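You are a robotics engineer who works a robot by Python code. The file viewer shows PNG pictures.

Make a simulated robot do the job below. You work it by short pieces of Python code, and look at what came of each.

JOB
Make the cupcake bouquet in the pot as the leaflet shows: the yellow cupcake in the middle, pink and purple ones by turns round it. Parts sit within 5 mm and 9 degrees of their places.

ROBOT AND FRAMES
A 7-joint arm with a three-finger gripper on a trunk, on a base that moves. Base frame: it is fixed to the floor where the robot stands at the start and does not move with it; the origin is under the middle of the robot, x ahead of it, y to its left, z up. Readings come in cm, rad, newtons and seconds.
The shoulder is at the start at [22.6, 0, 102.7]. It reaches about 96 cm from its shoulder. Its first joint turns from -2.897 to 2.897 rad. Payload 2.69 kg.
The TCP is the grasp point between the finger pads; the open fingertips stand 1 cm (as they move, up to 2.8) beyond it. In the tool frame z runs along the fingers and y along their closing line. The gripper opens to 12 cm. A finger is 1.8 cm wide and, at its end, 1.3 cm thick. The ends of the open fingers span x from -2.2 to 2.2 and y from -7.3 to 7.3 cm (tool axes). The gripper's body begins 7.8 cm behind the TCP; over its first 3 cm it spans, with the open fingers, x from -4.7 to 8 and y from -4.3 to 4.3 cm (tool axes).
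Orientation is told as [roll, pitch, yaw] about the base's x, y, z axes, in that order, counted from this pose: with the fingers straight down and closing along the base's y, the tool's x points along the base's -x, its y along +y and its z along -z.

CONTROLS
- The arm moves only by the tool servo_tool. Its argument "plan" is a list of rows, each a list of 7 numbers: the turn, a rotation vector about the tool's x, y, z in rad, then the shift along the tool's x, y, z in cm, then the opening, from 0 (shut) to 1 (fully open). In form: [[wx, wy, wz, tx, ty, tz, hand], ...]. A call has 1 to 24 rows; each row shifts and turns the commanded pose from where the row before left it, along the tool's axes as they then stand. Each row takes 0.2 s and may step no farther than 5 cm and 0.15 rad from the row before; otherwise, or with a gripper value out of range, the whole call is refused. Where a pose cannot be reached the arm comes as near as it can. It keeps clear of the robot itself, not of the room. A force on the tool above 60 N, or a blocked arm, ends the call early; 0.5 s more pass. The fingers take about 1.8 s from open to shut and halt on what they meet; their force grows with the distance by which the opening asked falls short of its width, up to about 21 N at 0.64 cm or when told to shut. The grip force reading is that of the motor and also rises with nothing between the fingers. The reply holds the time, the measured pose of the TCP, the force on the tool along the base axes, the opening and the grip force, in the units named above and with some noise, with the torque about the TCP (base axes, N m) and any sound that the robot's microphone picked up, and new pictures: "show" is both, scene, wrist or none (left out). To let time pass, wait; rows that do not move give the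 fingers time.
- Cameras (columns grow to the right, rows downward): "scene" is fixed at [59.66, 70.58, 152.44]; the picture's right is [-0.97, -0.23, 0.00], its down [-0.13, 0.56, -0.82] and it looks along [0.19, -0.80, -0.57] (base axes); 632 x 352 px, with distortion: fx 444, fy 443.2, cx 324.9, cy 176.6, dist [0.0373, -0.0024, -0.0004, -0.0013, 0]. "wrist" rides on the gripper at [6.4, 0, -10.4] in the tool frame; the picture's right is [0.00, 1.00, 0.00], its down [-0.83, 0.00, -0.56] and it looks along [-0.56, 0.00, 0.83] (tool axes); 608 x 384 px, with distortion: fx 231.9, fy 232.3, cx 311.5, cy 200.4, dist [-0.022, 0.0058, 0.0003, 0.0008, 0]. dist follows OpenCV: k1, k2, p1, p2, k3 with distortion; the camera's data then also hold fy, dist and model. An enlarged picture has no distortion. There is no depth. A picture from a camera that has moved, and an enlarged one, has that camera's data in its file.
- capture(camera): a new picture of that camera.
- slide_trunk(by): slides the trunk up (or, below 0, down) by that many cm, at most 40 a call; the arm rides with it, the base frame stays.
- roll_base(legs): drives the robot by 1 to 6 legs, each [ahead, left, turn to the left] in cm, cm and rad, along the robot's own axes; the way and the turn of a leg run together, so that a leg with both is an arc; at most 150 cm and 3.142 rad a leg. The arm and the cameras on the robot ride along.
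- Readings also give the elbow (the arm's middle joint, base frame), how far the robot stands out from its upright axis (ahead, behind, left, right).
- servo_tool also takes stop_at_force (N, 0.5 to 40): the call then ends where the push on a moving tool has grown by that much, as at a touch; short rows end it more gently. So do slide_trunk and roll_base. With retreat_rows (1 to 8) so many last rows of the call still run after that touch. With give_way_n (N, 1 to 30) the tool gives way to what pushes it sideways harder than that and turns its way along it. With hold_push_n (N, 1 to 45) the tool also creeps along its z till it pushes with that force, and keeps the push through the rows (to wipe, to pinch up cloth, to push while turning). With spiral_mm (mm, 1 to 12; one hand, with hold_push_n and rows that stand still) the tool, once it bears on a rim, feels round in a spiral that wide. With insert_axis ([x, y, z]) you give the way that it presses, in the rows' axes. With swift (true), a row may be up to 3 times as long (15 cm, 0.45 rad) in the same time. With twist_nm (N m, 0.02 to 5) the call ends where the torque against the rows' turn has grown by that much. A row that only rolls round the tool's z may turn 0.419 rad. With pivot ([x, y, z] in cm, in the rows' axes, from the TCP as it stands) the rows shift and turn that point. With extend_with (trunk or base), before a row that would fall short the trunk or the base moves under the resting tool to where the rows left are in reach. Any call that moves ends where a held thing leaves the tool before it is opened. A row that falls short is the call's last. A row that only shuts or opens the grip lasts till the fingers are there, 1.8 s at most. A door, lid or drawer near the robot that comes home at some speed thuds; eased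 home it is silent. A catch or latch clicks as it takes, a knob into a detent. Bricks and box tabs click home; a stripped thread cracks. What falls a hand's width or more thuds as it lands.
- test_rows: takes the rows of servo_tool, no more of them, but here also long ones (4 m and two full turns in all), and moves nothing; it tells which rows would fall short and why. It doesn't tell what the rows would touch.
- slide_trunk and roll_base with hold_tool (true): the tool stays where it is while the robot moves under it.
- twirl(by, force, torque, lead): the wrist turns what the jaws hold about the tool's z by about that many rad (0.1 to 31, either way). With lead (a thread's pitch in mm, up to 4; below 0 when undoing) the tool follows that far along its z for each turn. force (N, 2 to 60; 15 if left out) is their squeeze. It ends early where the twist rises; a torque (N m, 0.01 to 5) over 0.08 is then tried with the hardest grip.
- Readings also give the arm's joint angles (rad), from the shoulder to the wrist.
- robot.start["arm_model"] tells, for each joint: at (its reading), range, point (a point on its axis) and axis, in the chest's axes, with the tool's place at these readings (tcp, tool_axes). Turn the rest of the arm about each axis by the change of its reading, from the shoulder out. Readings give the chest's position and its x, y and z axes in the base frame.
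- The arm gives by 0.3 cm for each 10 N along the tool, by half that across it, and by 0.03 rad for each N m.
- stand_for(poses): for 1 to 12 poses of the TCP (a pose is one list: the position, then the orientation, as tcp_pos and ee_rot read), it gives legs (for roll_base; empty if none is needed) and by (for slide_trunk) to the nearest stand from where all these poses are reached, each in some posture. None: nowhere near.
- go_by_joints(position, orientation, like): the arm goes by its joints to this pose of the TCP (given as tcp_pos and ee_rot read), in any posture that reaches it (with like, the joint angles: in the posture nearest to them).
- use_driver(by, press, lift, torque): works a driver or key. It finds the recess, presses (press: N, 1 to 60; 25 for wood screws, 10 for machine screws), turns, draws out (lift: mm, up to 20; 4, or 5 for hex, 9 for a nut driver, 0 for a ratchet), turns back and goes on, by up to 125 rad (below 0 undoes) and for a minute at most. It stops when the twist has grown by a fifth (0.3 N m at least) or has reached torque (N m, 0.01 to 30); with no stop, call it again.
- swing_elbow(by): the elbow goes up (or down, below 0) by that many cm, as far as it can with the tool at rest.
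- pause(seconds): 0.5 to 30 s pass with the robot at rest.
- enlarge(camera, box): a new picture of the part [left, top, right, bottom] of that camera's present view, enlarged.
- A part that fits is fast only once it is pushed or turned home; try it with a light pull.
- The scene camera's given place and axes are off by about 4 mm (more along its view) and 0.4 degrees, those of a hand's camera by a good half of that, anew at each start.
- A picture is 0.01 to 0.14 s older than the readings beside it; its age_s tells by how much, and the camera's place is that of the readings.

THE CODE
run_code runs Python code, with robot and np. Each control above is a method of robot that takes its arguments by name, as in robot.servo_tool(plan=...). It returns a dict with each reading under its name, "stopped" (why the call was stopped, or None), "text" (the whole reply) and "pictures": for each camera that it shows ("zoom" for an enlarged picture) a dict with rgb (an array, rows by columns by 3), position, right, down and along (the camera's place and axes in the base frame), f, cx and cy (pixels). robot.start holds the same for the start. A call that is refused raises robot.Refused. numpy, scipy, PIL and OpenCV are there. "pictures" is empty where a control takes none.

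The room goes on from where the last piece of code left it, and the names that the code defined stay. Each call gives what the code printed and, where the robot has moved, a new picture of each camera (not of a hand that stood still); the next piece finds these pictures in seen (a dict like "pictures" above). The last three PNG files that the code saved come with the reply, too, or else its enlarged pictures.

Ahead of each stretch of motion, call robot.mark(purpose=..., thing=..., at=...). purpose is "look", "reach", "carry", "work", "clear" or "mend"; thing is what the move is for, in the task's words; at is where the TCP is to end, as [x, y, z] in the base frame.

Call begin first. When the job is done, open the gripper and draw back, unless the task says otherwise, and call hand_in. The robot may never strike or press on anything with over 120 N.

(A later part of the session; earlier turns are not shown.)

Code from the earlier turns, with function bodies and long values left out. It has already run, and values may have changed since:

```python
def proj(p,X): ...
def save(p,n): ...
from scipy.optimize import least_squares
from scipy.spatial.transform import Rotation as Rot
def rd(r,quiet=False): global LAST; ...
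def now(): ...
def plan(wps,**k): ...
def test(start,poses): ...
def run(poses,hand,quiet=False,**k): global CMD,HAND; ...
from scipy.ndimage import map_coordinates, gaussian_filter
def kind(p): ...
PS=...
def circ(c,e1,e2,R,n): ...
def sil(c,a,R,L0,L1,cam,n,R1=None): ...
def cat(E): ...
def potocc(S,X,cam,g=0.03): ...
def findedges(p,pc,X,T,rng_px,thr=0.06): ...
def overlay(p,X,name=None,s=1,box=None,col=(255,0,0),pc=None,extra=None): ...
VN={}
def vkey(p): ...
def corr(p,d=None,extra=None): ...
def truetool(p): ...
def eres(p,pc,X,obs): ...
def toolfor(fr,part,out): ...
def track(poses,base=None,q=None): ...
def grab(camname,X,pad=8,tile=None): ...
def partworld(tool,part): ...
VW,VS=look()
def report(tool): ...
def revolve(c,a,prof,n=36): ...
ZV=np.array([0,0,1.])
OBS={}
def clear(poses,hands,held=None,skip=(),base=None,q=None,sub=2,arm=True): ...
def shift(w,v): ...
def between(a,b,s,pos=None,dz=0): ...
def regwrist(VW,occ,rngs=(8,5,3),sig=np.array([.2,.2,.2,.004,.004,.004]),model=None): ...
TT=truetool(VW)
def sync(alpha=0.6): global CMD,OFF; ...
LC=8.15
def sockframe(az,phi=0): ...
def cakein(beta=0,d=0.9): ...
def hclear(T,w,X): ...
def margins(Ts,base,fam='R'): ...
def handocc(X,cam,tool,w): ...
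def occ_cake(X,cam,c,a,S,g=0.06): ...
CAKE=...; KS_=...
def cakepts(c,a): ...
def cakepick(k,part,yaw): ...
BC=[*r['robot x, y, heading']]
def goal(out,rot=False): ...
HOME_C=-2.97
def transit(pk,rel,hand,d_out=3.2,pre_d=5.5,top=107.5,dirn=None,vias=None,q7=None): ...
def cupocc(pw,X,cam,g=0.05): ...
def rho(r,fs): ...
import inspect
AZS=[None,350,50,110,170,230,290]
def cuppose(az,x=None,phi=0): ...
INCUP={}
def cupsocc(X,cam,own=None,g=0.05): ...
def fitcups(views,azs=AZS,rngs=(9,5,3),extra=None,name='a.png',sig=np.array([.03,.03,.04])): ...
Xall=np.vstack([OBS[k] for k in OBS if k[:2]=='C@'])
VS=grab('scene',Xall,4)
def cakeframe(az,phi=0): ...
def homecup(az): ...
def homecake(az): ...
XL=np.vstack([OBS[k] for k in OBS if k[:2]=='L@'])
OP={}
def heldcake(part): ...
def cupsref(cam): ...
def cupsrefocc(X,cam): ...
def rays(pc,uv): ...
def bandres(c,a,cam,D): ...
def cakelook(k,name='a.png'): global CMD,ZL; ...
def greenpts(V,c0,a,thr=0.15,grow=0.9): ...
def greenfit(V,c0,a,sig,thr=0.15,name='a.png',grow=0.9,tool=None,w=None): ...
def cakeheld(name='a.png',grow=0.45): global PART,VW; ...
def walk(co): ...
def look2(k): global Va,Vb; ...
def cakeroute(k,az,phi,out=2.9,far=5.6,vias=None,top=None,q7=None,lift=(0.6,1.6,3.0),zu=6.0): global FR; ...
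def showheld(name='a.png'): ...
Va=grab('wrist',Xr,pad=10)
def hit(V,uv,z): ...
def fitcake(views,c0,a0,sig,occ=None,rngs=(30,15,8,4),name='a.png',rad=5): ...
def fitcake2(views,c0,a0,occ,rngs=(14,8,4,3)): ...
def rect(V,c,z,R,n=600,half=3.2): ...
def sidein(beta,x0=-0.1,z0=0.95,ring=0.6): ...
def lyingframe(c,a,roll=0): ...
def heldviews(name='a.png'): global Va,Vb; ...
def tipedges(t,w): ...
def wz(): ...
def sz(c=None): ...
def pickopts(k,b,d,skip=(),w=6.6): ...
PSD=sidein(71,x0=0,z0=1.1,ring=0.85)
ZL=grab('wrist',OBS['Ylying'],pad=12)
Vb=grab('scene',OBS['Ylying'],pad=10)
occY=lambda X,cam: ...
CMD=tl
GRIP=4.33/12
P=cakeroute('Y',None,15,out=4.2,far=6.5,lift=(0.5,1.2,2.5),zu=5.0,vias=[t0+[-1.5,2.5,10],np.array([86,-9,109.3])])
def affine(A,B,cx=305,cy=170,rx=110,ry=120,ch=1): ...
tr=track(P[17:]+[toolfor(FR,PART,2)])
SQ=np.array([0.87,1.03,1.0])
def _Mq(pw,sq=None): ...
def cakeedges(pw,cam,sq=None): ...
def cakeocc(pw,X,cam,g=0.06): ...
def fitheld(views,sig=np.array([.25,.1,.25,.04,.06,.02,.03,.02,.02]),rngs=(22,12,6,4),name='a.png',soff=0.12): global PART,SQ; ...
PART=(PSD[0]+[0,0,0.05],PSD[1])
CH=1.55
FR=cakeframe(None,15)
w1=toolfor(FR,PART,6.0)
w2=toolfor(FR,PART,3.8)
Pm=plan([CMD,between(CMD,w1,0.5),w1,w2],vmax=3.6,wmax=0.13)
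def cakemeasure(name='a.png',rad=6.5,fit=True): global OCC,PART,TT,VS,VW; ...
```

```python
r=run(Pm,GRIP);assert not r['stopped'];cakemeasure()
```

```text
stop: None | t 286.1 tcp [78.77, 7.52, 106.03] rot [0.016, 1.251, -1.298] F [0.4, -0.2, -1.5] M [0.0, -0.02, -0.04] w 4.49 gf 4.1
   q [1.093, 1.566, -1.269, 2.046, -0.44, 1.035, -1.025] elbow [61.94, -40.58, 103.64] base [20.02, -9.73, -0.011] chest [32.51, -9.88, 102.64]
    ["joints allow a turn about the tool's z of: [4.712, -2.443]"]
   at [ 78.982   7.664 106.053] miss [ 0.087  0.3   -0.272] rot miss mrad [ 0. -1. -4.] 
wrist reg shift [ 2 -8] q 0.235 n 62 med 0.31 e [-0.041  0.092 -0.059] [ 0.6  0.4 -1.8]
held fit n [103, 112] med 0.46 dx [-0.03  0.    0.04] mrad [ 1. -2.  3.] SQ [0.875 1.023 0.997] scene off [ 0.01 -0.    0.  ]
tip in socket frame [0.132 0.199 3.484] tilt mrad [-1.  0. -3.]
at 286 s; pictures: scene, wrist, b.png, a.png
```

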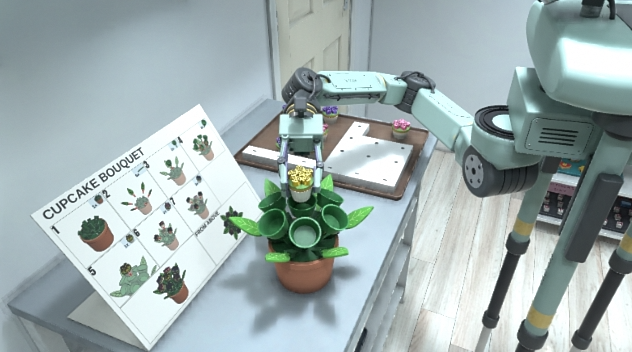

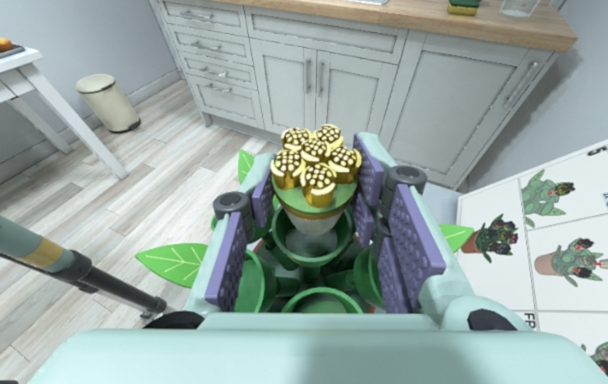

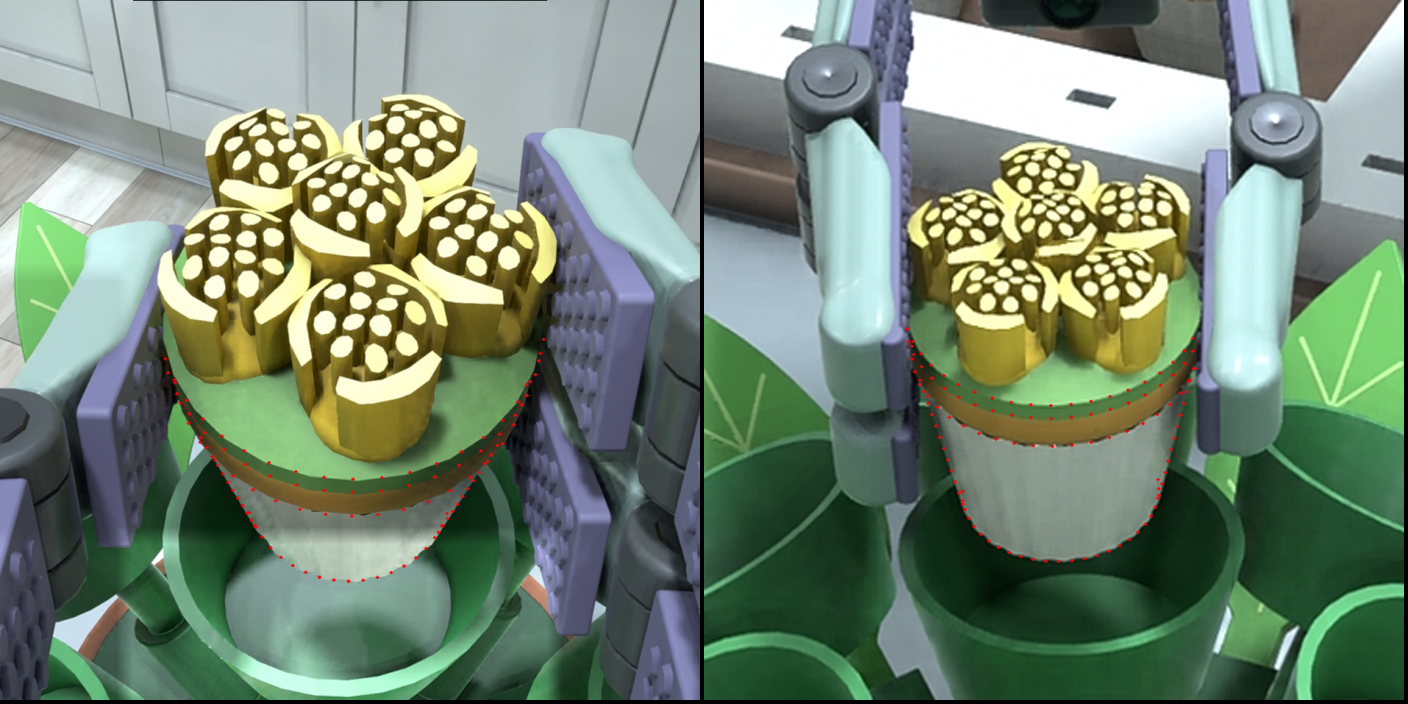

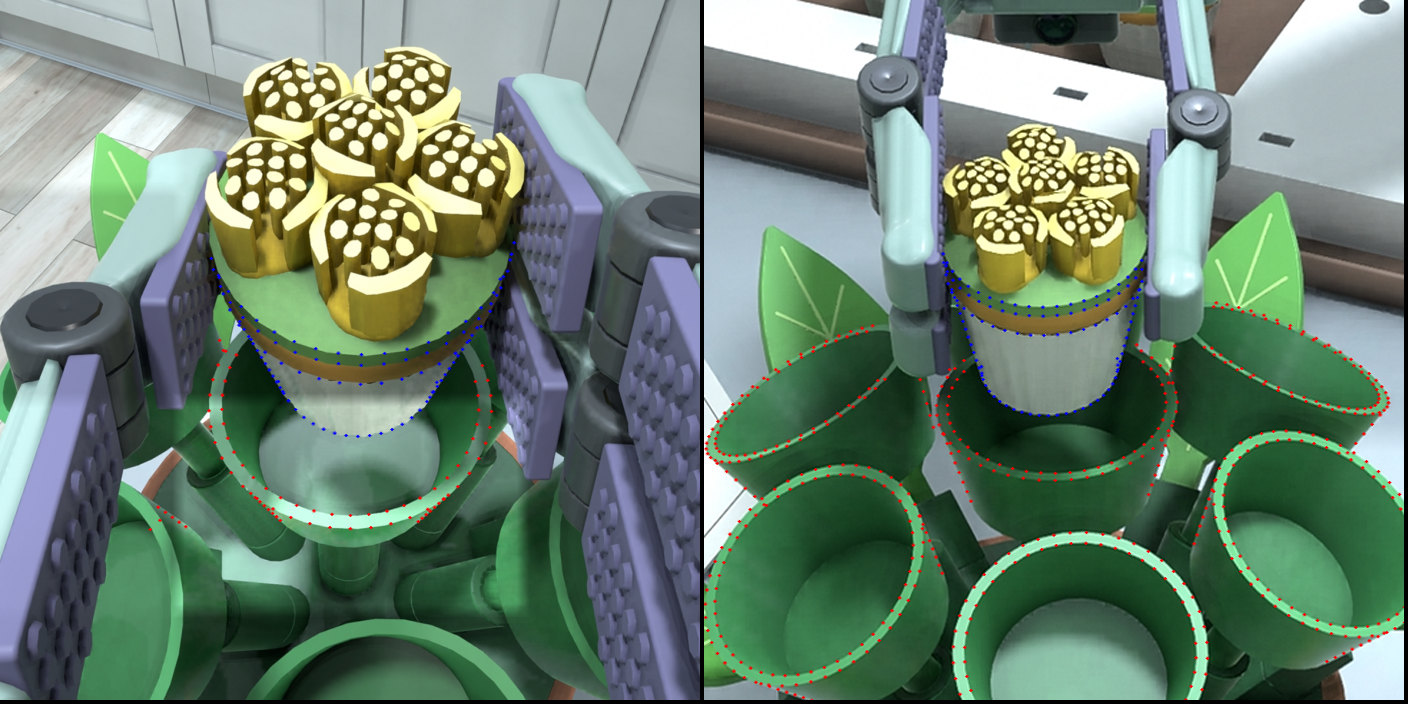

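```python
Xm=revolve(cuppose(None)[0]+cuppose(None)[1][:,2]*LC,cuppose(None)[1][:,2],[(0,2.82),(0,2.57)],180);Xr=np.vstack([OBS[k] for k in OBS if k[:2]=='C@' and k!='C@None'])
for o in(1.5,1.6,1.7,1.8,1.9,2.0):
    T=toolfor(FR,PART,o);print(o,round(hclear(T,4.5,Xm),2),round(hclear(T,6.4,Xm),2),round(hclear(T,6.4,Xr),2))
```

```text
1.5 -0.2 0.43 0.72
1.6 -0.12 0.44 0.81
1.7 -0.05 0.45 0.91
1.8 0.04 0.48 1.0
1.9 0.14 0.52 1.1
2.0 0.24 0.57 1.19
at 286 s; pictures: none, as the robot has not moved
```

```python
r=run([goal(o) for o in(3.0,2.5,2.15,1.95,1.87)],GRIP,stop_at_force=2.5);cakemeasure()
```

```text
stop: None | t 287.4 tcp [78.78, 7.25, 104.45] rot [0.014, 1.251, -1.299] F [0.3, -0.4, -0.6] M [-0.04, 0.01, 0.01] w 4.49 gf 3.4
   q [1.108, 1.541, -1.306, 2.059, -0.457, 1.033, -1.052] elbow [61.44, -40.99, 102.64] base [20.03, -9.73, -0.011] chest [32.55, -9.78, 102.83]
    ["joints allow a turn about the tool's z of: [4.712, -2.443]"]
   at [ 78.821   7.268 104.521] miss [-0.007  0.132 -0.19 ] rot miss mrad [-2. -2. -3.] 
wrist reg shift [-10  -7] q 0.228 n 66 med 0.38 e [ 0.081  0.137 -0.064] [4.6 2.  1.6]
held fit n [83, 85] med 0.47 dx [-0.02 -0.    0.01] mrad [ 1. -4.  0.] SQ [0.873 1.024 0.998] scene off [0.01 0.   0.01]
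tip in socket frame [ 0.011 -0.138  1.943] tilt mrad [-4.  2. -5.]
at 287 s; pictures: scene, wrist, b.png, a.png
```

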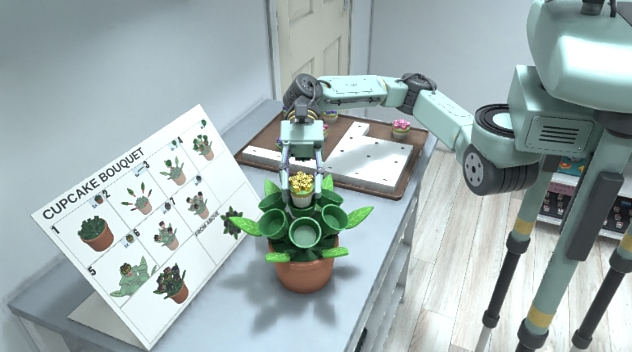

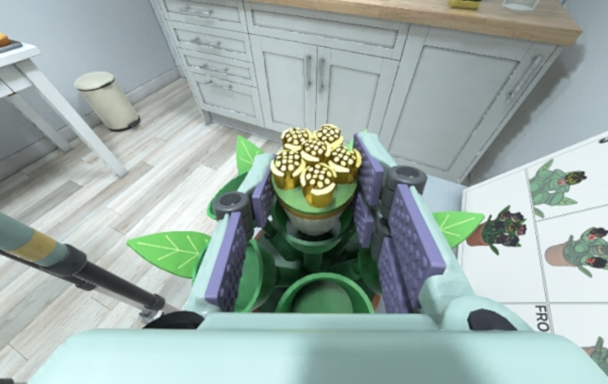

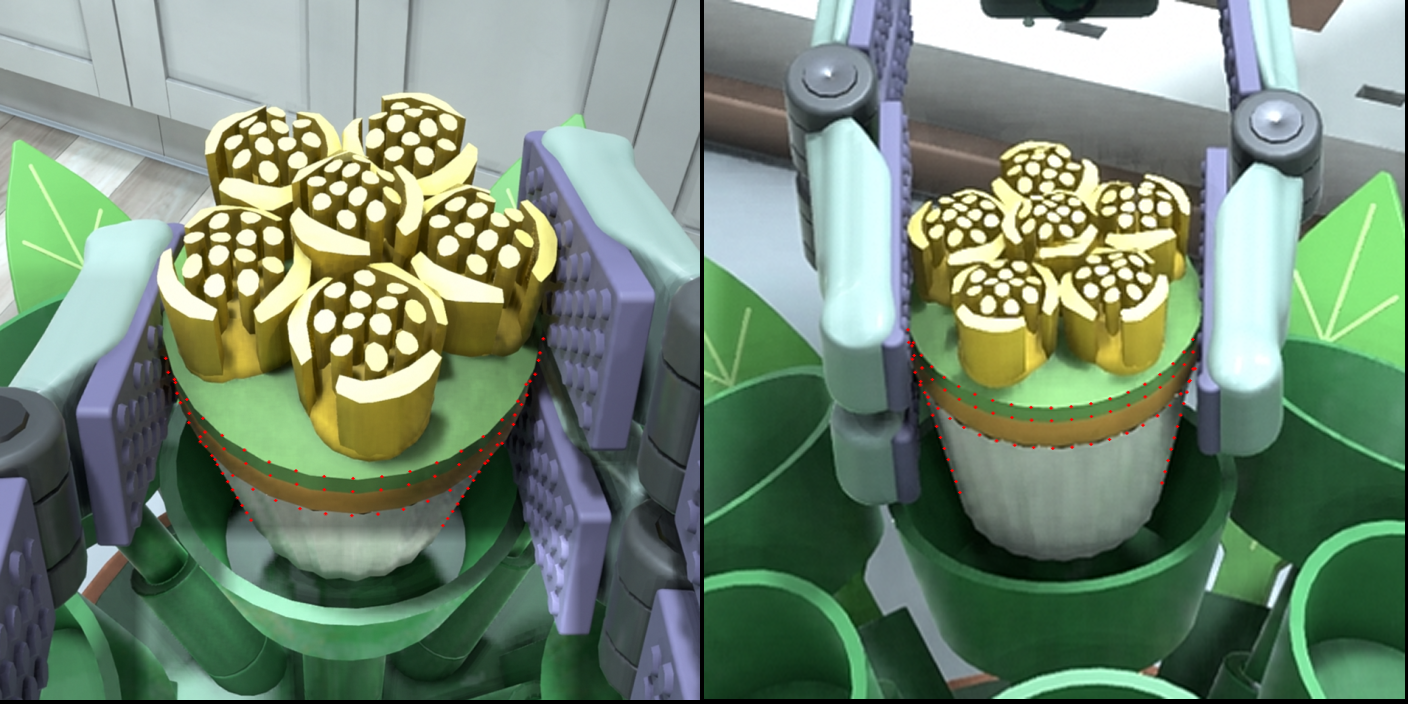

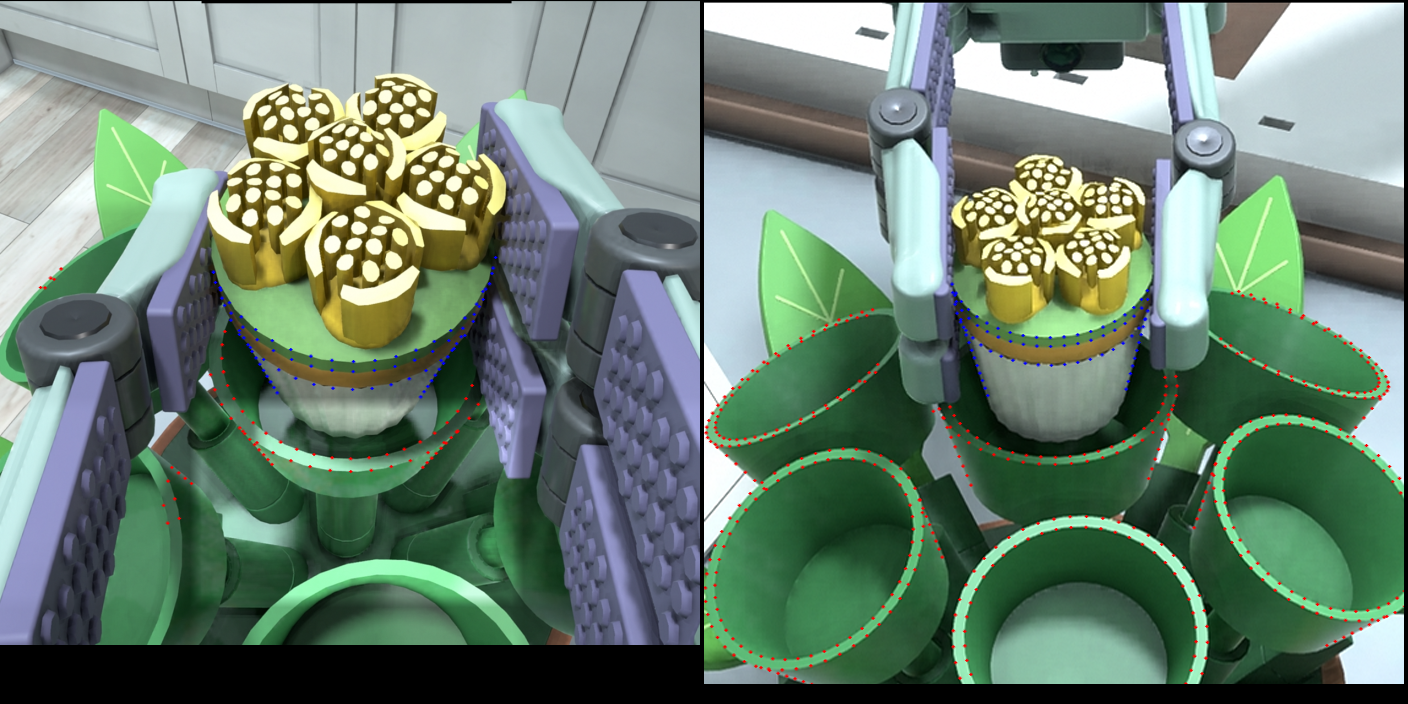

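```python
g=goal(1.88);g=shift(g,FR[1][:,1]*0.04)
robot.mark(purpose='clear',thing='yellow cupcake',at=list(map(float,g[0])))
r=run([g,g,g],[GRIP,6.4/12,6.4/12]);print(r['text'].split('\n')[-3:])
def seatcheck(az,views=None,name='a.png',c0=None,a0=None):
    global VW,VS
    c,R=cakeframe(az);w=LAST['grip_width'];Xc=np.vstack([homecup(az),homecake(az)]);V_=[]
    Xn=np.vstack([OBS[k] for k in OBS if k[:2]=='C@' and np.linalg.norm(OBS[k].mean(0)-c)<11]+[homecake(az)])
    VS=grab('scene',Xn,6);VW=grab('wrist',Xn,4);VN.pop(vkey(VW),None);t=truetool(VW);old=INCUP.pop(az,None)
    regwrist(VW,lambda X,cam:cupsrefocc(X,cam)|handocc(X,cam,t,w+0.3)|occ_cake(X,cam,c,R[:,2],KS_,-0.25),sig=np.array([.15,.15,.15,.003,.003,.003]),model=cupsref);t=truetool(VW)
    cc,aa=fitcake([VW,VS],c if c0 is None else c0,R[:,2] if a0 is None else a0,np.array([.2,.2,.3,.06,.06]),occ=lambda X,cam:handocc(X,cam,t,w+0.3)|cupsocc(X,cam),rngs=(16,10,6,4),name=name)
    INCUP[az]=(cc,aa);OBS['K@%s'%az]=cakepts(cc,aa);cn,Rn=sockframe(az);cn=cn+Rn[:,2]*(LC+HOME_C+CH)
    print('seat offset in cup frame (out,tang,up)',(R.T@(cc-c)).round(2),'tilt to cup deg',np.degrees(R.T@aa)[:2].round(1),'| to nominal',(Rn.T@(cc-cn)).round(2),np.degrees(np.arccos(aa@Rn[:,2])).round(1))
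seatcheck(None)
```

```text
stop: None | t 288.5 tcp [78.65, 7.27, 104.37] rot [0.014, 1.251, -1.299] F [0.0, 0.6, 0.0] M [0.02, 0.01, -0.01] w 6.45 gf 0.1
   q [1.108, 1.543, -1.304, 2.065, -0.459, 1.03, -1.049] elbow [61.35, -40.95, 102.58] base [20.03, -9.73, -0.011] chest [32.55, -9.78, 102.83]
    ['mean force: [0.15, -0.18, -0.01]', "joints allow a turn about the tool's z of: [4.712, -2.443]"]
   at [ 78.795   7.364 104.556] miss [ 0.024  0.06  -0.092] rot miss mrad [-0. -1. -3.] 
['stands out: [70.2, 30.6, 30.6, 37.8]', 'chest position: [32.55, -9.78, 102.83]', 'chest axes: [[1.0, -0.0088, 0.0], [0.0088, 1.0, 0.0], [0.0, 0.0, 1.0]]']
wrist reg shift [ 2 -2] q 0.19 n 46 med 0.49 e [-0.019  0.103  0.032] [ 2.8 -0.3 -3.4]
cake [ 78.57   8.38 102.91] axis [ 0.051 -0.04   0.998] elev 86.3 az -38.0 n [34, 62] med 0.78
seat offset in cup frame (out,tang,up) [-0.01 -0.02 -0.04] tilt to cup deg [ 3.2 -2.3] | to nominal [-0.05 -0.01 -0.01] 3.7
at 289 s; pictures: scene, wrist, a.png
```

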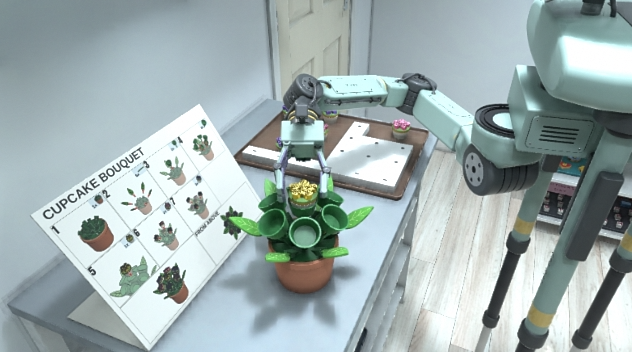

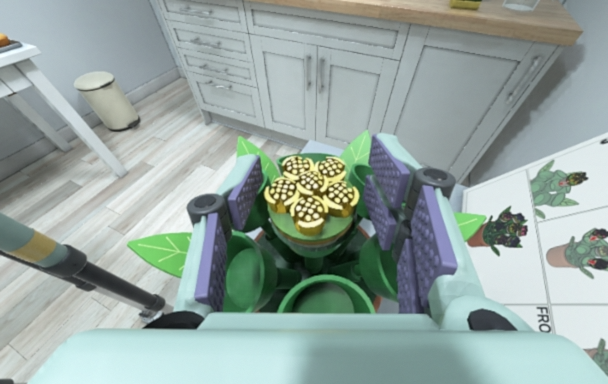

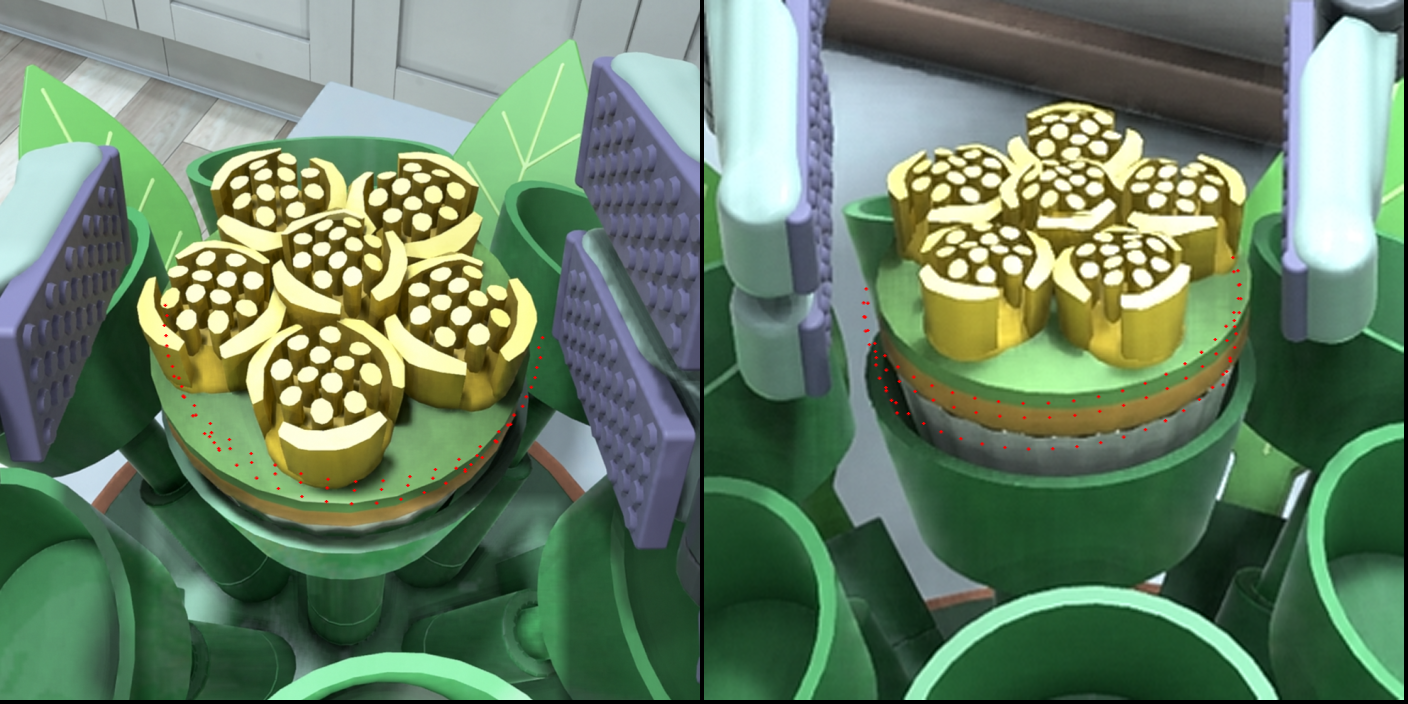

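```python
from scipy.ndimage import map_coordinates
from scipy.optimize import minimize
def colmaps(V):
    im=gaussian_filter(V['rgb'].astype(float),(1,1,0));R_,G_,B_=im[...,0],im[...,1],im[...,2];s=R_+G_+B_+20
    sg=lambda z:1/(1+np.exp(-z))
    org=sg(((R_-G_)/s-0.025)/0.008)*sg(((G_-B_)/s-0.05)/0.015);grn=sg(((G_-R_)/s-0.03)/0.01)*sg(((G_-B_)/s-0.04)/0.012);return org,grn
def bandfit(views,c0,a0,occ,sig=np.array([.35,.35,.4,.08,.08])):
    e1=np.cross(a0,[0.3,0.1,1.] if abs(a0[2])<0.8 else [1.,0,0]);e1/=np.linalg.norm(e1);e2=np.cross(a0,e1);S=KS_;th=np.linspace(0,2*np.pi,90,endpoint=False)
    CM=[colmaps(V) for V in views];prof=[(0.12,2.70,1,1),(0.12,2.70,0,-1),(0.35,2.70,0,1),(0.55,2.70,0,1),(0.76,2.66,0,1),(0.97,2.54,0,-1),(1.1,2.5,0,-1)]
    def mk(x):
        a=a0+e1*x[3]+e2*x[4];return c0+x[:3],a/np.linalg.norm(a)
    def pts(x):
        c,a=mk(x);u=e1-a*(e1@a);u/=np.linalg.norm(u);v=np.cross(a,u);n=np.outer(np.cos(th),u)+np.outer(np.sin(th),v);return c,a,n,[c-a*z+n*r for z,r,_,_ in prof]
    def masks(x):
        c,a,n,XX=pts(x);o=[]
        for V in views:
            cam=corr(V)['position'];d=cam-c;d/=np.linalg.norm(d);o.append([(n@d>0.12)&~occ(X,cam) for X in XX])
        return o
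    def score(x,M,bl):
        c,a,n,XX=pts(x);t=0
        for V,cm_,m in zip(views,bl,M):
            pc=corr(V)
            for X,k,(z,r,ch,sn) in zip(XX,m,prof):
                uv=proj(pc,X[k]);t+=sn*map_coordinates(cm_[ch],[uv[:,1],uv[:,0]],order=1).sum()
        return -t+0.5*((x/sig)**2).sum()
    x=np.zeros(5)
    for sm in(7,3.5,1.5):
        bl=[[gaussian_filter(m,sm*(1 if kind(V)=='w' else 0.4)) for m in cm_] for V,cm_ in zip(views,CM)];M=masks(x)
        x=minimize(lambda y:score(y*sig,M,bl),x/sig,method='Powell',options=dict(xtol=0.02,ftol=1e-4)).x*sig
    return mk(x)
def seatcheck(az,name='a.png',usewrist=True,fresh=True):
    global VW,VS
    c,R=cakeframe(az);w=LAST['grip_width'];old=INCUP.pop(az,None)
    Xn=np.vstack([OBS[k] for k in OBS if k[:2]=='C@' and np.linalg.norm(OBS[k].mean(0)-c)<11]+[homecake(az)])
    if fresh: VS=grab('scene',Xn,6)
    views=[VS];t=now()
    if usewrist:
        if fresh: VW=grab('wrist',Xn,4)
        VN.pop(vkey(VW),None);t=truetool(VW)
        regwrist(VW,lambda X,cam:cupsrefocc(X,cam)|handocc(X,cam,t,w+0.3)|occ_cake(X,cam,c,R[:,2],KS_,-0.25),sig=np.array([.15,.15,.15,.003,.003,.003]),model=cupsref);t=truetool(VW);views=[VW,VS]
    pc_=cuppose(az);rimc=pc_[0]+pc_[1][:,2]*LC
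    def occ(X,cam):
        o=handocc(X,cam,t,w+0.3)|(((X-rimc)@R[:,2]<0.05))
        for z in AZS:
            if z!=az:o|=cupocc(cuppose(z),X,cam,-0.08)
        for z,(cz,az_) in INCUP.items():o|=occ_cake(X,cam,cz,az_,KS_,-0.1)
        return o|cupocc(pc_,X,cam,0.0)&((X-rimc)@R[:,2]<0.7)
    cc,aa=bandfit(views,c,R[:,2],occ);print('band fit',(R.T@(cc-c)).round(2),np.degrees(R.T@aa)[:2].round(1))
    cc,aa=fitcake(views,cc,aa,np.array([.1,.1,.1,.03,.03]),occ=occ,rngs=(7,5,3),name=name)
    INCUP[az]=(cc,aa);OBS['K@%s'%az]=cakepts(cc,aa);cn,Rn=sockframe(az);cn=cn+Rn[:,2]*(LC+HOME_C+CH)
    print('seat offset in cup frame (out,tang,up)',(R.T@(cc-c)).round(2),'tilt to cup deg',np.degrees(R.T@aa)[:2].round(1),'| to nominal',(Rn.T@(cc-cn)).round(2),np.degrees(np.arccos(aa@Rn[:,2])).round(1))
seatcheck(None,fresh=False)
```

```text
wrist reg shift [ 2 -2] q 0.19 n 46 med 0.49 e [-0.019  0.103  0.032] [ 2.8 -0.3 -3.4]
band fit [-0.03 -0.44  0.01] [-5.2  0. ]
cake [ 78.53   7.97 102.91] axis [-0.048 -0.005  0.999] elev 87.2 az -173.6 n [56, 82] med 0.66
seat offset in cup frame (out,tang,up) [-0.05 -0.44 -0.04] tilt to cup deg [-2.5 -0.4] | to nominal [-0.09 -0.43 -0.01] 2.8
at 289 s; pictures: a.png
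```

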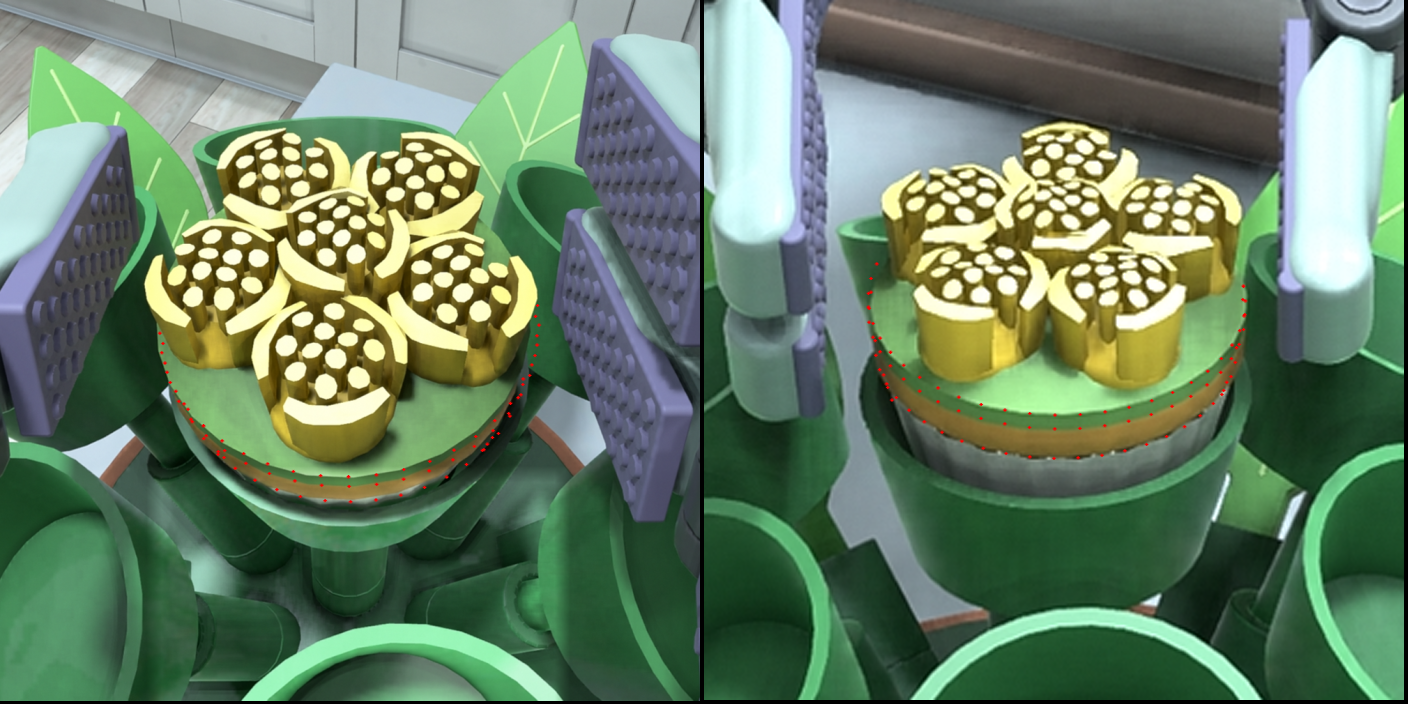

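```python
VS=grab('scene',Xall,4);keep=INCUP.pop(None)
fitcups([VS],azs=[None,350,230],extra=lambda X,c:occ_cake(X,c,keep[0],keep[1],KS_,-0.05),name='b.png');INCUP[None]=keep
print(cuppose(None)[0]+cuppose(None)[1][:,2]*LC)
seatcheck(None)
```

```text
None n [77] tilt deg [-0.8 -1.9] dz 0.02 med 0.15
350 n [76] tilt deg [2. 0.] dz 0.03 med 0.14
230 n [75] tilt deg [2.1 0.1] dz 0.04 med 0.19
[ 78.535   8.176 101.386]
wrist reg shift [ -4 -12] q 0.193 n 54 med 0.3 e [ 0.006  0.06  -0.096] [-0.7  1.3  0.5]
band fit [-0.05 -0.03 -0.07] [ 1.2 -4.6]
cake [ 78.48   8.05 102.88] axis [-0.009 -0.084  0.996] elev 85.1 az -95.9 n [64, 75] med 0.61
seat offset in cup frame (out,tang,up) [-0.04 -0.07 -0.05] tilt to cup deg [ 0.3 -2.9] | to nominal [-0.15 -0.35 -0.04] 4.9
at 289 s; pictures: b.png, a.png
```

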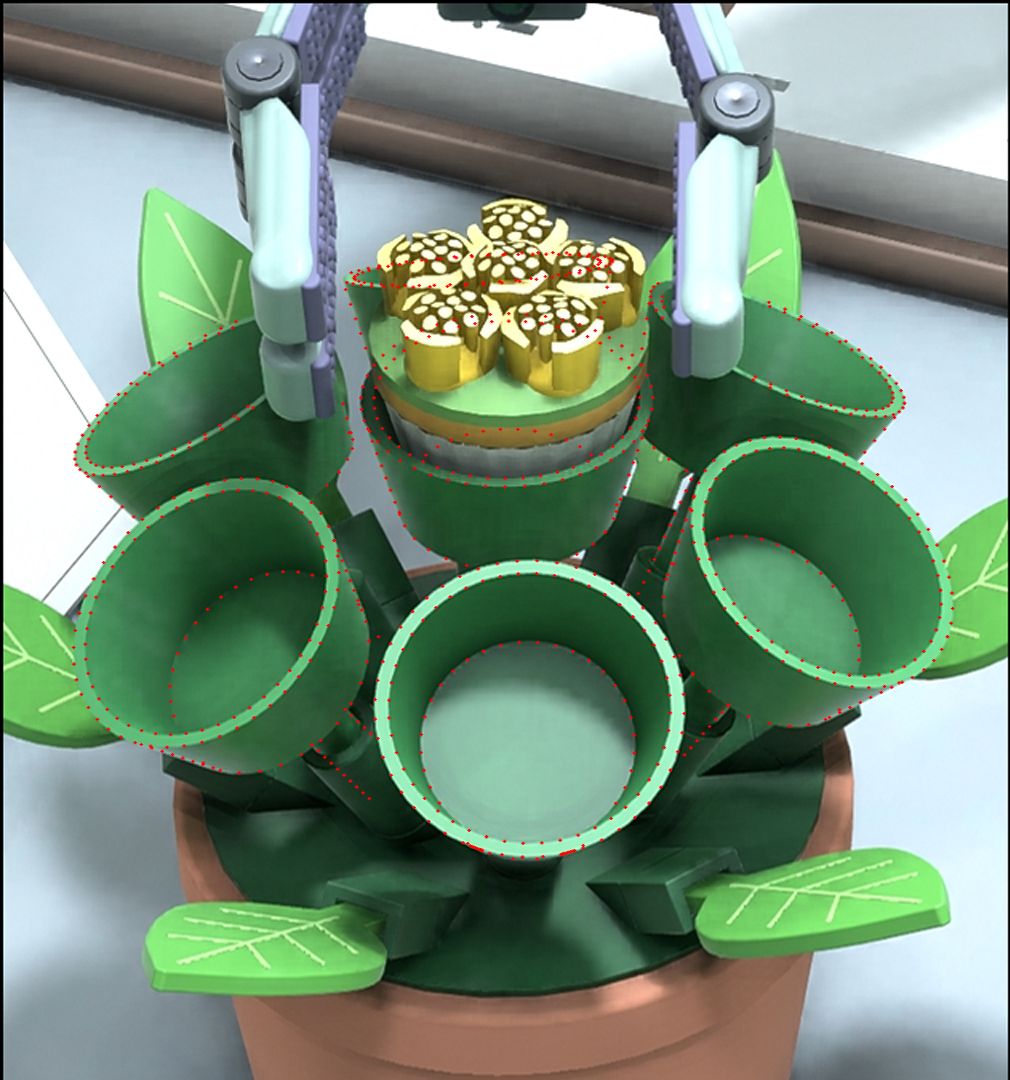

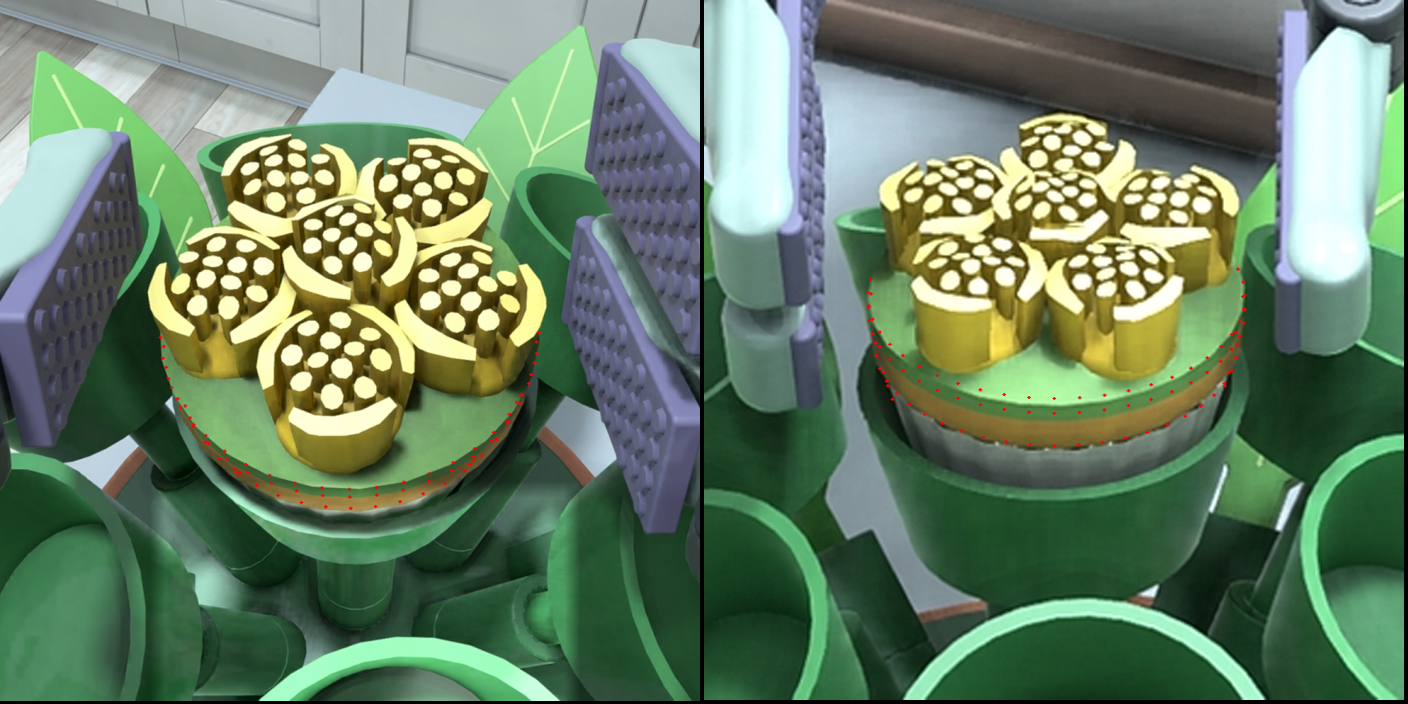

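```python
cY=cakeframe(None);INCUP[None]=(cY[0]+[-0.04,-0.13,-0.04],cY[1][:,2]);OBS['K@None']=cakepts(*INCUP[None]);OBS['C@None']=homecup(None)
def rimpts(az):
    p,R=cuppose(az);return revolve(p+R[:,2]*LC,R[:,2],[(0,2.82),(0,2.57)],180)
def relout(az,phi,part,w=4.5,gap=0.08):
    X=rimpts(az);F=cakeframe(az,phi)
    for o in np.arange(0,2.5,0.03):
        if hclear(toolfor(F,part,o),w,X)>gap: return float(o)
def opts(az,others,d=1.75,betas=(-35,-25,-18,-12,-6,0,6,12,18,25,35),step=10,w=6.1):
    X=np.vstack([XL,OBS['K@None']]+[homecup(a) for a in AZS if a!=az]+[OBS.get('K@%s'%a,homecake(a)) for a in others]);o=[]
    for beta in betas:
        pt=cakein(beta,d);h=relout(az,0,pt)
        for phi in range(-180,180,step):
            T=toolfor(cakeframe(az,phi),pt,h);c=hclear(T,w,X)
            if c>0.25:o.append((beta,phi,c,h,T,toolfor(cakeframe(az,phi),pt,5)))
    m,Q=margins([x[4] for x in o]+[x[5] for x in o],BC);m=m.reshape(2,-1).min(0)
    return [(x[0],x[1],round(x[2],2),round(x[3],2),round(float(mm),2),round(float(q[6]),1)) for x,mm,q in zip(o,m,Q) if mm>0.05 and abs(q[6])<2.85]
for az in AZS[1:]:
    OP[az]=opts(az,[] if az in(350,110,230) else [350,110,230]);print(az,'(beta,phi,clear,release height,margin,q7)')
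    for b in sorted(set(x[0] for x in OP[az]),key=abs)[:6]:
        print('   ',sorted([x for x in OP[az] if x[0]==b],key=lambda x:-(min(x[2],0.9)+3*min(x[4],0.25)))[:4])
```

```text
350 (beta,phi,clear,release height,margin,q7)
    [(6, -30, 1.03, 0.57, 0.08, 0.2), (6, -20, 0.9, 0.57, 0.08, 0.0), (6, -40, 0.89, 0.57, 0.08, 0.4), (6, -50, 0.81, 0.57, 0.08, 0.6)]
    [(-6, 130, 0.81, 0.57, 0.08, -2.6), (-6, 140, 0.79, 0.57, 0.08, -2.8), (-6, 120, 0.73, 0.57, 0.07, -2.4), (-6, -180, 0.66, 0.57, 0.07, 2.8)]
    [(12, -40, 1.15, 0.81, 0.15, 0.4), (12, -30, 1.31, 0.81, 0.15, 0.3), (12, -20, 1.04, 0.81, 0.15, 0.1), (12, -50, 1.0, 0.81, 0.14, 0.6)]
    [(-12, 140, 0.91, 0.81, 0.15, -2.7), (-12, 130, 1.0, 0.81, 0.14, -2.5), (-12, 120, 0.83, 0.81, 0.13, -2.4), (-12, -170, 0.76, 0.81, 0.12, 2.7)]
    [(-18, 140, 1.04, 1.05, 0.22, -2.7), (-18, 130, 1.09, 1.05, 0.21, -2.5), (-18, -170, 0.87, 1.05, 0.18, 2.7), (-18, 120, 0.84, 1.05, 0.19, -2.3)]
    [(18, -30, 1.53, 1.05, 0.23, 0.3), (18, -40, 1.33, 1.05, 0.22, 0.5), (18, -20, 1.23, 1.05, 0.22, 0.1), (18, -50, 1.09, 1.05, 0.21, 0.7)]
50 (beta,phi,clear,release height,margin,q7)
    [(18, -80, 0.54, 1.05, 0.05, 0.3), (18, -70, 0.41, 1.05, 0.05, 0.1)]
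    [(-25, 80, 0.62, 1.29, 0.1, -2.5), (-25, 70, 0.57, 1.29, 0.08, -2.3), (-25, 60, 0.54, 1.29, 0.05, -2.1), (-25, 140, 0.45, 1.29, 0.08, 2.7)]
    [(25, -80, 0.71, 1.29, 0.12, 0.3), (25, -70, 0.49, 1.29, 0.13, 0.1), (25, -40, 0.62, 1.29, 0.08, -0.4), (25, -60, 0.48, 1.29, 0.12, -0.1)]
    [(35, -80, 0.87, 1.62, 0.23, 0.4), (35, -70, 0.74, 1.62, 0.24, 0.2), (35, -60, 0.57, 1.62, 0.23, -0.0), (35, -50, 0.58, 1.62, 0.21, -0.2)]
    [(-35, 80, 0.78, 1.62, 0.18, -2.4), (-35, 70, 0.82, 1.62, 0.15, -2.2), (-35, 140, 0.63, 1.62, 0.18, 2.8), (-35, 150, 0.67, 1.62, 0.14, 2.6)]
110 (beta,phi,clear,release height,margin,q7)
    [(-18, 50, 1.13, 1.05, 0.07, -2.7), (-18, 40, 1.36, 1.05, 0.06, -2.5), (-18, 100, 0.64, 1.05, 0.05, 2.7)]
    [(18, -130, 1.13, 1.05, 0.07, 0.5), (18, -140, 1.15, 1.05, 0.06, 0.6), (18, -120, 0.87, 1.05, 0.07, 0.3), (18, -110, 0.7, 1.05, 0.08, 0.1)]
    [(-25, 50, 1.21, 1.29, 0.12, -2.7), (-25, 40, 1.42, 1.29, 0.1, -2.5), (-25, 30, 1.54, 1.29, 0.08, -2.3), (-25, 20, 1.64, 1.29, 0.05, -2.1)]
    [(25, -130, 1.08, 1.29, 0.12, 0.5), (25, -140, 1.35, 1.29, 0.1, 0.7), (25, -120, 0.78, 1.29, 0.13, 0.3), (25, -150, 0.96, 1.29, 0.08, 0.8)]
    [(35, -80, 1.14, 1.62, 0.19, -0.5), (35, -130, 0.84, 1.62, 0.2, 0.5), (35, -140, 1.25, 1.62, 0.17, 0.7), (35, -90, 0.74, 1.62, 0.22, -0.3)]
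    [(-35, 50, 1.34, 1.62, 0.2, -2.7), (-35, 90, 0.8, 1.62, 0.22, 2.8), (-35, 40, 1.45, 1.62, 0.17, -2.5), (-35, 30, 1.7, 1.62, 0.14, -2.3)]
170 (beta,phi,clear,release height,margin,q7)
    [(0, -30, 0.76, 0.39, 0.07, -2.1), (0, -180, 0.48, 0.39, 0.07, 0.5), (0, -40, 0.48, 0.39, 0.07, -1.9), (0, 0, 0.48, 0.39, 0.07, -2.6)]
    [(6, -180, 0.49, 0.57, 0.12, 0.5), (6, 170, 0.48, 0.57, 0.11, 0.7), (6, -120, 0.44, 0.57, 0.12, -0.6), (6, -110, 0.4, 0.57, 0.11, -0.7)]
    [(-6, -30, 0.69, 0.57, 0.1, -2.1), (-6, -40, 0.61, 0.57, 0.09, -1.9), (-6, 0, 0.49, 0.57, 0.12, -2.6), (-6, 10, 0.46, 0.57, 0.12, -2.8)]
    [(12, -130, 0.45, 0.81, 0.18, -0.5), (12, -120, 0.48, 0.81, 0.17, -0.6), (12, -110, 0.41, 0.81, 0.15, -0.8), (12, 170, 0.61, 0.81, 0.07, 0.7)]
    [(-12, 50, 0.46, 0.81, 0.18, 2.7), (-12, 60, 0.48, 0.81, 0.17, 2.5), (-12, -30, 0.76, 0.81, 0.05, -2.1), (-12, 70, 0.44, 0.81, 0.15, 2.3)]
    [(-18, 50, 0.54, 1.05, 0.22, 2.6), (-18, 60, 0.53, 1.05, 0.21, 2.5), (-18, 40, 0.59, 1.05, 0.18, 2.8), (-18, 70, 0.47, 1.05, 0.19, 2.3)]
230 (beta,phi,clear,release height,margin,q7)
    [(0, 30, 0.69, 0.39, 0.1, 1.7), (0, 40, 0.64, 0.39, 0.1, 1.5), (0, -80, 0.6, 0.39, 0.1, -2.7), (0, 50, 0.6, 0.39, 0.1, 1.3)]
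    [(6, -130, 0.82, 0.57, 0.18, -1.9), (6, -120, 0.75, 0.57, 0.18, -2.1), (6, -110, 0.67, 0.57, 0.18, -2.2), (6, -100, 0.6, 0.57, 0.17, -2.4)]
    [(-6, 40, 0.9, 0.57, 0.18, 1.4), (-6, 50, 0.82, 0.57, 0.18, 1.3), (-6, 30, 0.84, 0.57, 0.17, 1.6), (-6, 60, 0.75, 0.57, 0.18, 1.1)]
    [(12, -130, 1.0, 0.81, 0.25, -1.9), (12, -120, 0.85, 0.81, 0.25, -2.1), (12, -110, 0.69, 0.81, 0.25, -2.2), (12, -70, 0.83, 0.81, 0.2, -2.8)]
    [(-12, 40, 1.16, 0.81, 0.25, 1.4), (-12, 50, 1.0, 0.81, 0.25, 1.2), (-12, 30, 1.03, 0.81, 0.24, 1.5), (-12, 60, 0.87, 0.81, 0.25, 1.1)]
    [(-18, 30, 1.26, 1.05, 0.31, 1.5), (-18, 40, 1.34, 1.05, 0.32, 1.3), (-18, 50, 1.1, 1.05, 0.33, 1.2), (-18, 60, 1.01, 1.05, 0.33, 1.0)]
290 (beta,phi,clear,release height,margin,q7)
    [(0, -30, 0.81, 0.39, 0.36, 1.3), (0, 30, 0.58, 0.39, 0.36, 0.2), (0, 40, 0.5, 0.39, 0.36, 0.1), (0, -40, 0.49, 0.39, 0.36, 1.5)]
    [(6, -30, 0.85, 0.57, 0.39, 1.3), (6, 40, 0.64, 0.57, 0.43, 0.1), (6, 30, 0.54, 0.57, 0.43, 0.3), (6, -20, 0.49, 0.57, 0.4, 1.2)]
    [(-6, -30, 0.74, 0.57, 0.32, 1.2), (-6, 30, 0.72, 0.57, 0.29, 0.2), (-6, -40, 0.64, 0.57, 0.33, 1.4), (-6, 40, 0.42, 0.57, 0.29, 0.0)]
    [(12, -30, 0.85, 0.81, 0.42, 1.4), (12, 40, 0.76, 0.81, 0.5, 0.1), (12, -20, 0.63, 0.81, 0.44, 1.2), (12, 30, 0.55, 0.81, 0.5, 0.3)]
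    [(-12, -40, 0.76, 0.81, 0.3, 1.4), (-12, 30, 0.85, 0.81, 0.22, 0.2), (-12, -30, 0.74, 0.81, 0.28, 1.2), (-12, 40, 0.54, 0.81, 0.22, 0.0)]
    [(-18, -40, 0.94, 1.05, 0.26, 1.3), (-18, -30, 0.74, 1.05, 0.23, 1.1), (-18, 30, 0.84, 1.05, 0.16, 0.2), (-18, -50, 0.56, 1.05, 0.3, 1.5)]
at 289 s; pictures: none, as the robot has not moved
```

```python
for k in CAKE: CAKE[k][2]=86.03;OBS[k]=cakepts(CAKE[k],ZV)
CAKE0={k:v.copy() for k,v in CAKE.items()};CAKE0['Y']=None
print(pickopts('K1',10,1.8))
PK=cakein(10,1.8);pk=cakepick('K1',PK,-50)
dv=-CMD[1][:,2]+np.array([0,0,0.55]);dv/=np.linalg.norm(dv)
go=transit(pk,6.4/12,0.6,d_out=5.0,pre_d=6.5,dirn=dv,vias=[np.array([82.5,-13,109])])
```

```text
[(-140, 0.8, 0.36, 1.3), (-60, 0.6, 0.42, -0.2), (-50, 0.9, 0.42, -0.4), (-40, 1.0, 0.4, -0.6), (-30, 0.6, 0.39, -0.8), (-10, 0.7, 0.37, -1.2), (0, 0.6, 0.35, -1.4), (10, 0.6, 0.33, -1.5), (170, 0.6, 0.29, 2.2)]
14 every row is in reach
  ik err 0.0 margin 0.22 q end [ 1.5   1.88 -1.49  1.71 -1.17  1.45 -0.48] elbow zmin 103.0
  clear {'hand': {('K@None'): (0.34, 0), ('C@None'): (0.98, 0), ('C@350'): (1.53, 0), ('C@50'): (2.18, 0)}, 'part': {}, 'arm': {}}
at 289 s; pictures: scene, wrist
```

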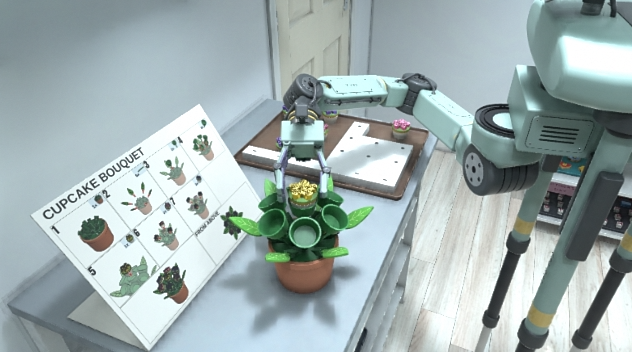

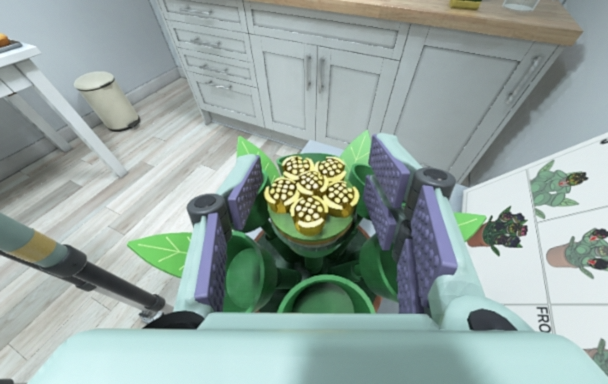

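```python
src=inspect.getsource(greenfit).replace('+0.015','-0.008');exec(src)
def cakelook(k,name='a.png'):
    global ZL,CMD
    ZL=grab('wrist',OBS[k],pad=14);VN.pop(vkey(ZL),None);t=truetool(ZL)
    c=greenfit(ZL,CAKE0[k],ZV,np.array([.4,.4,.1]),name=name,grow=0.75);CAKE[k]=c;OBS[k]=cakepts(c,ZV)
    print('true',t[0],'reading',LAST['tcp_pos'],'centre',c,'in tool',t[1].T@(c-t[0]));CMD=t
go('yellow cupcake','first pink cupcake')
cakelook('K1')
```

```text
at [ 79.641   3.777 107.743] miss [-0.15   0.09  -0.213] rot miss mrad [-4. -1.  1.] 
stop: None | t 293.1 tcp [86.93, -36.44, 93.09] rot [-0.001, 0.168, -2.442] F [0.2, -0.9, 0.8] M [0.01, 0.03, 0.02] w 7.21 gf 0.0
   q [1.501, 1.892, -1.499, 1.716, -1.166, 1.443, -0.482] elbow [48.12, -43.62, 114.13] base [20.02, -9.73, -0.011] chest [32.49, -9.7, 102.73]
    ["joints allow a turn about the tool's z of: [0.698, -2.618]"]
   at [ 87.145 -36.494  92.991] miss [-0.004  0.192 -0.22 ] rot miss mrad [-3.  5.  2.] 
green fit n 398 inliers 398 sectors of 12: 10 dx [-0.12  -0.04  -0.032]
true [ 87.145 -36.494  92.991] reading [86.93, -36.44, 93.09] centre [ 87.999 -35.912  85.998] in tool [-0.159  0.112  7.066]
at 293 s; pictures: scene, wrist, a.png
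```

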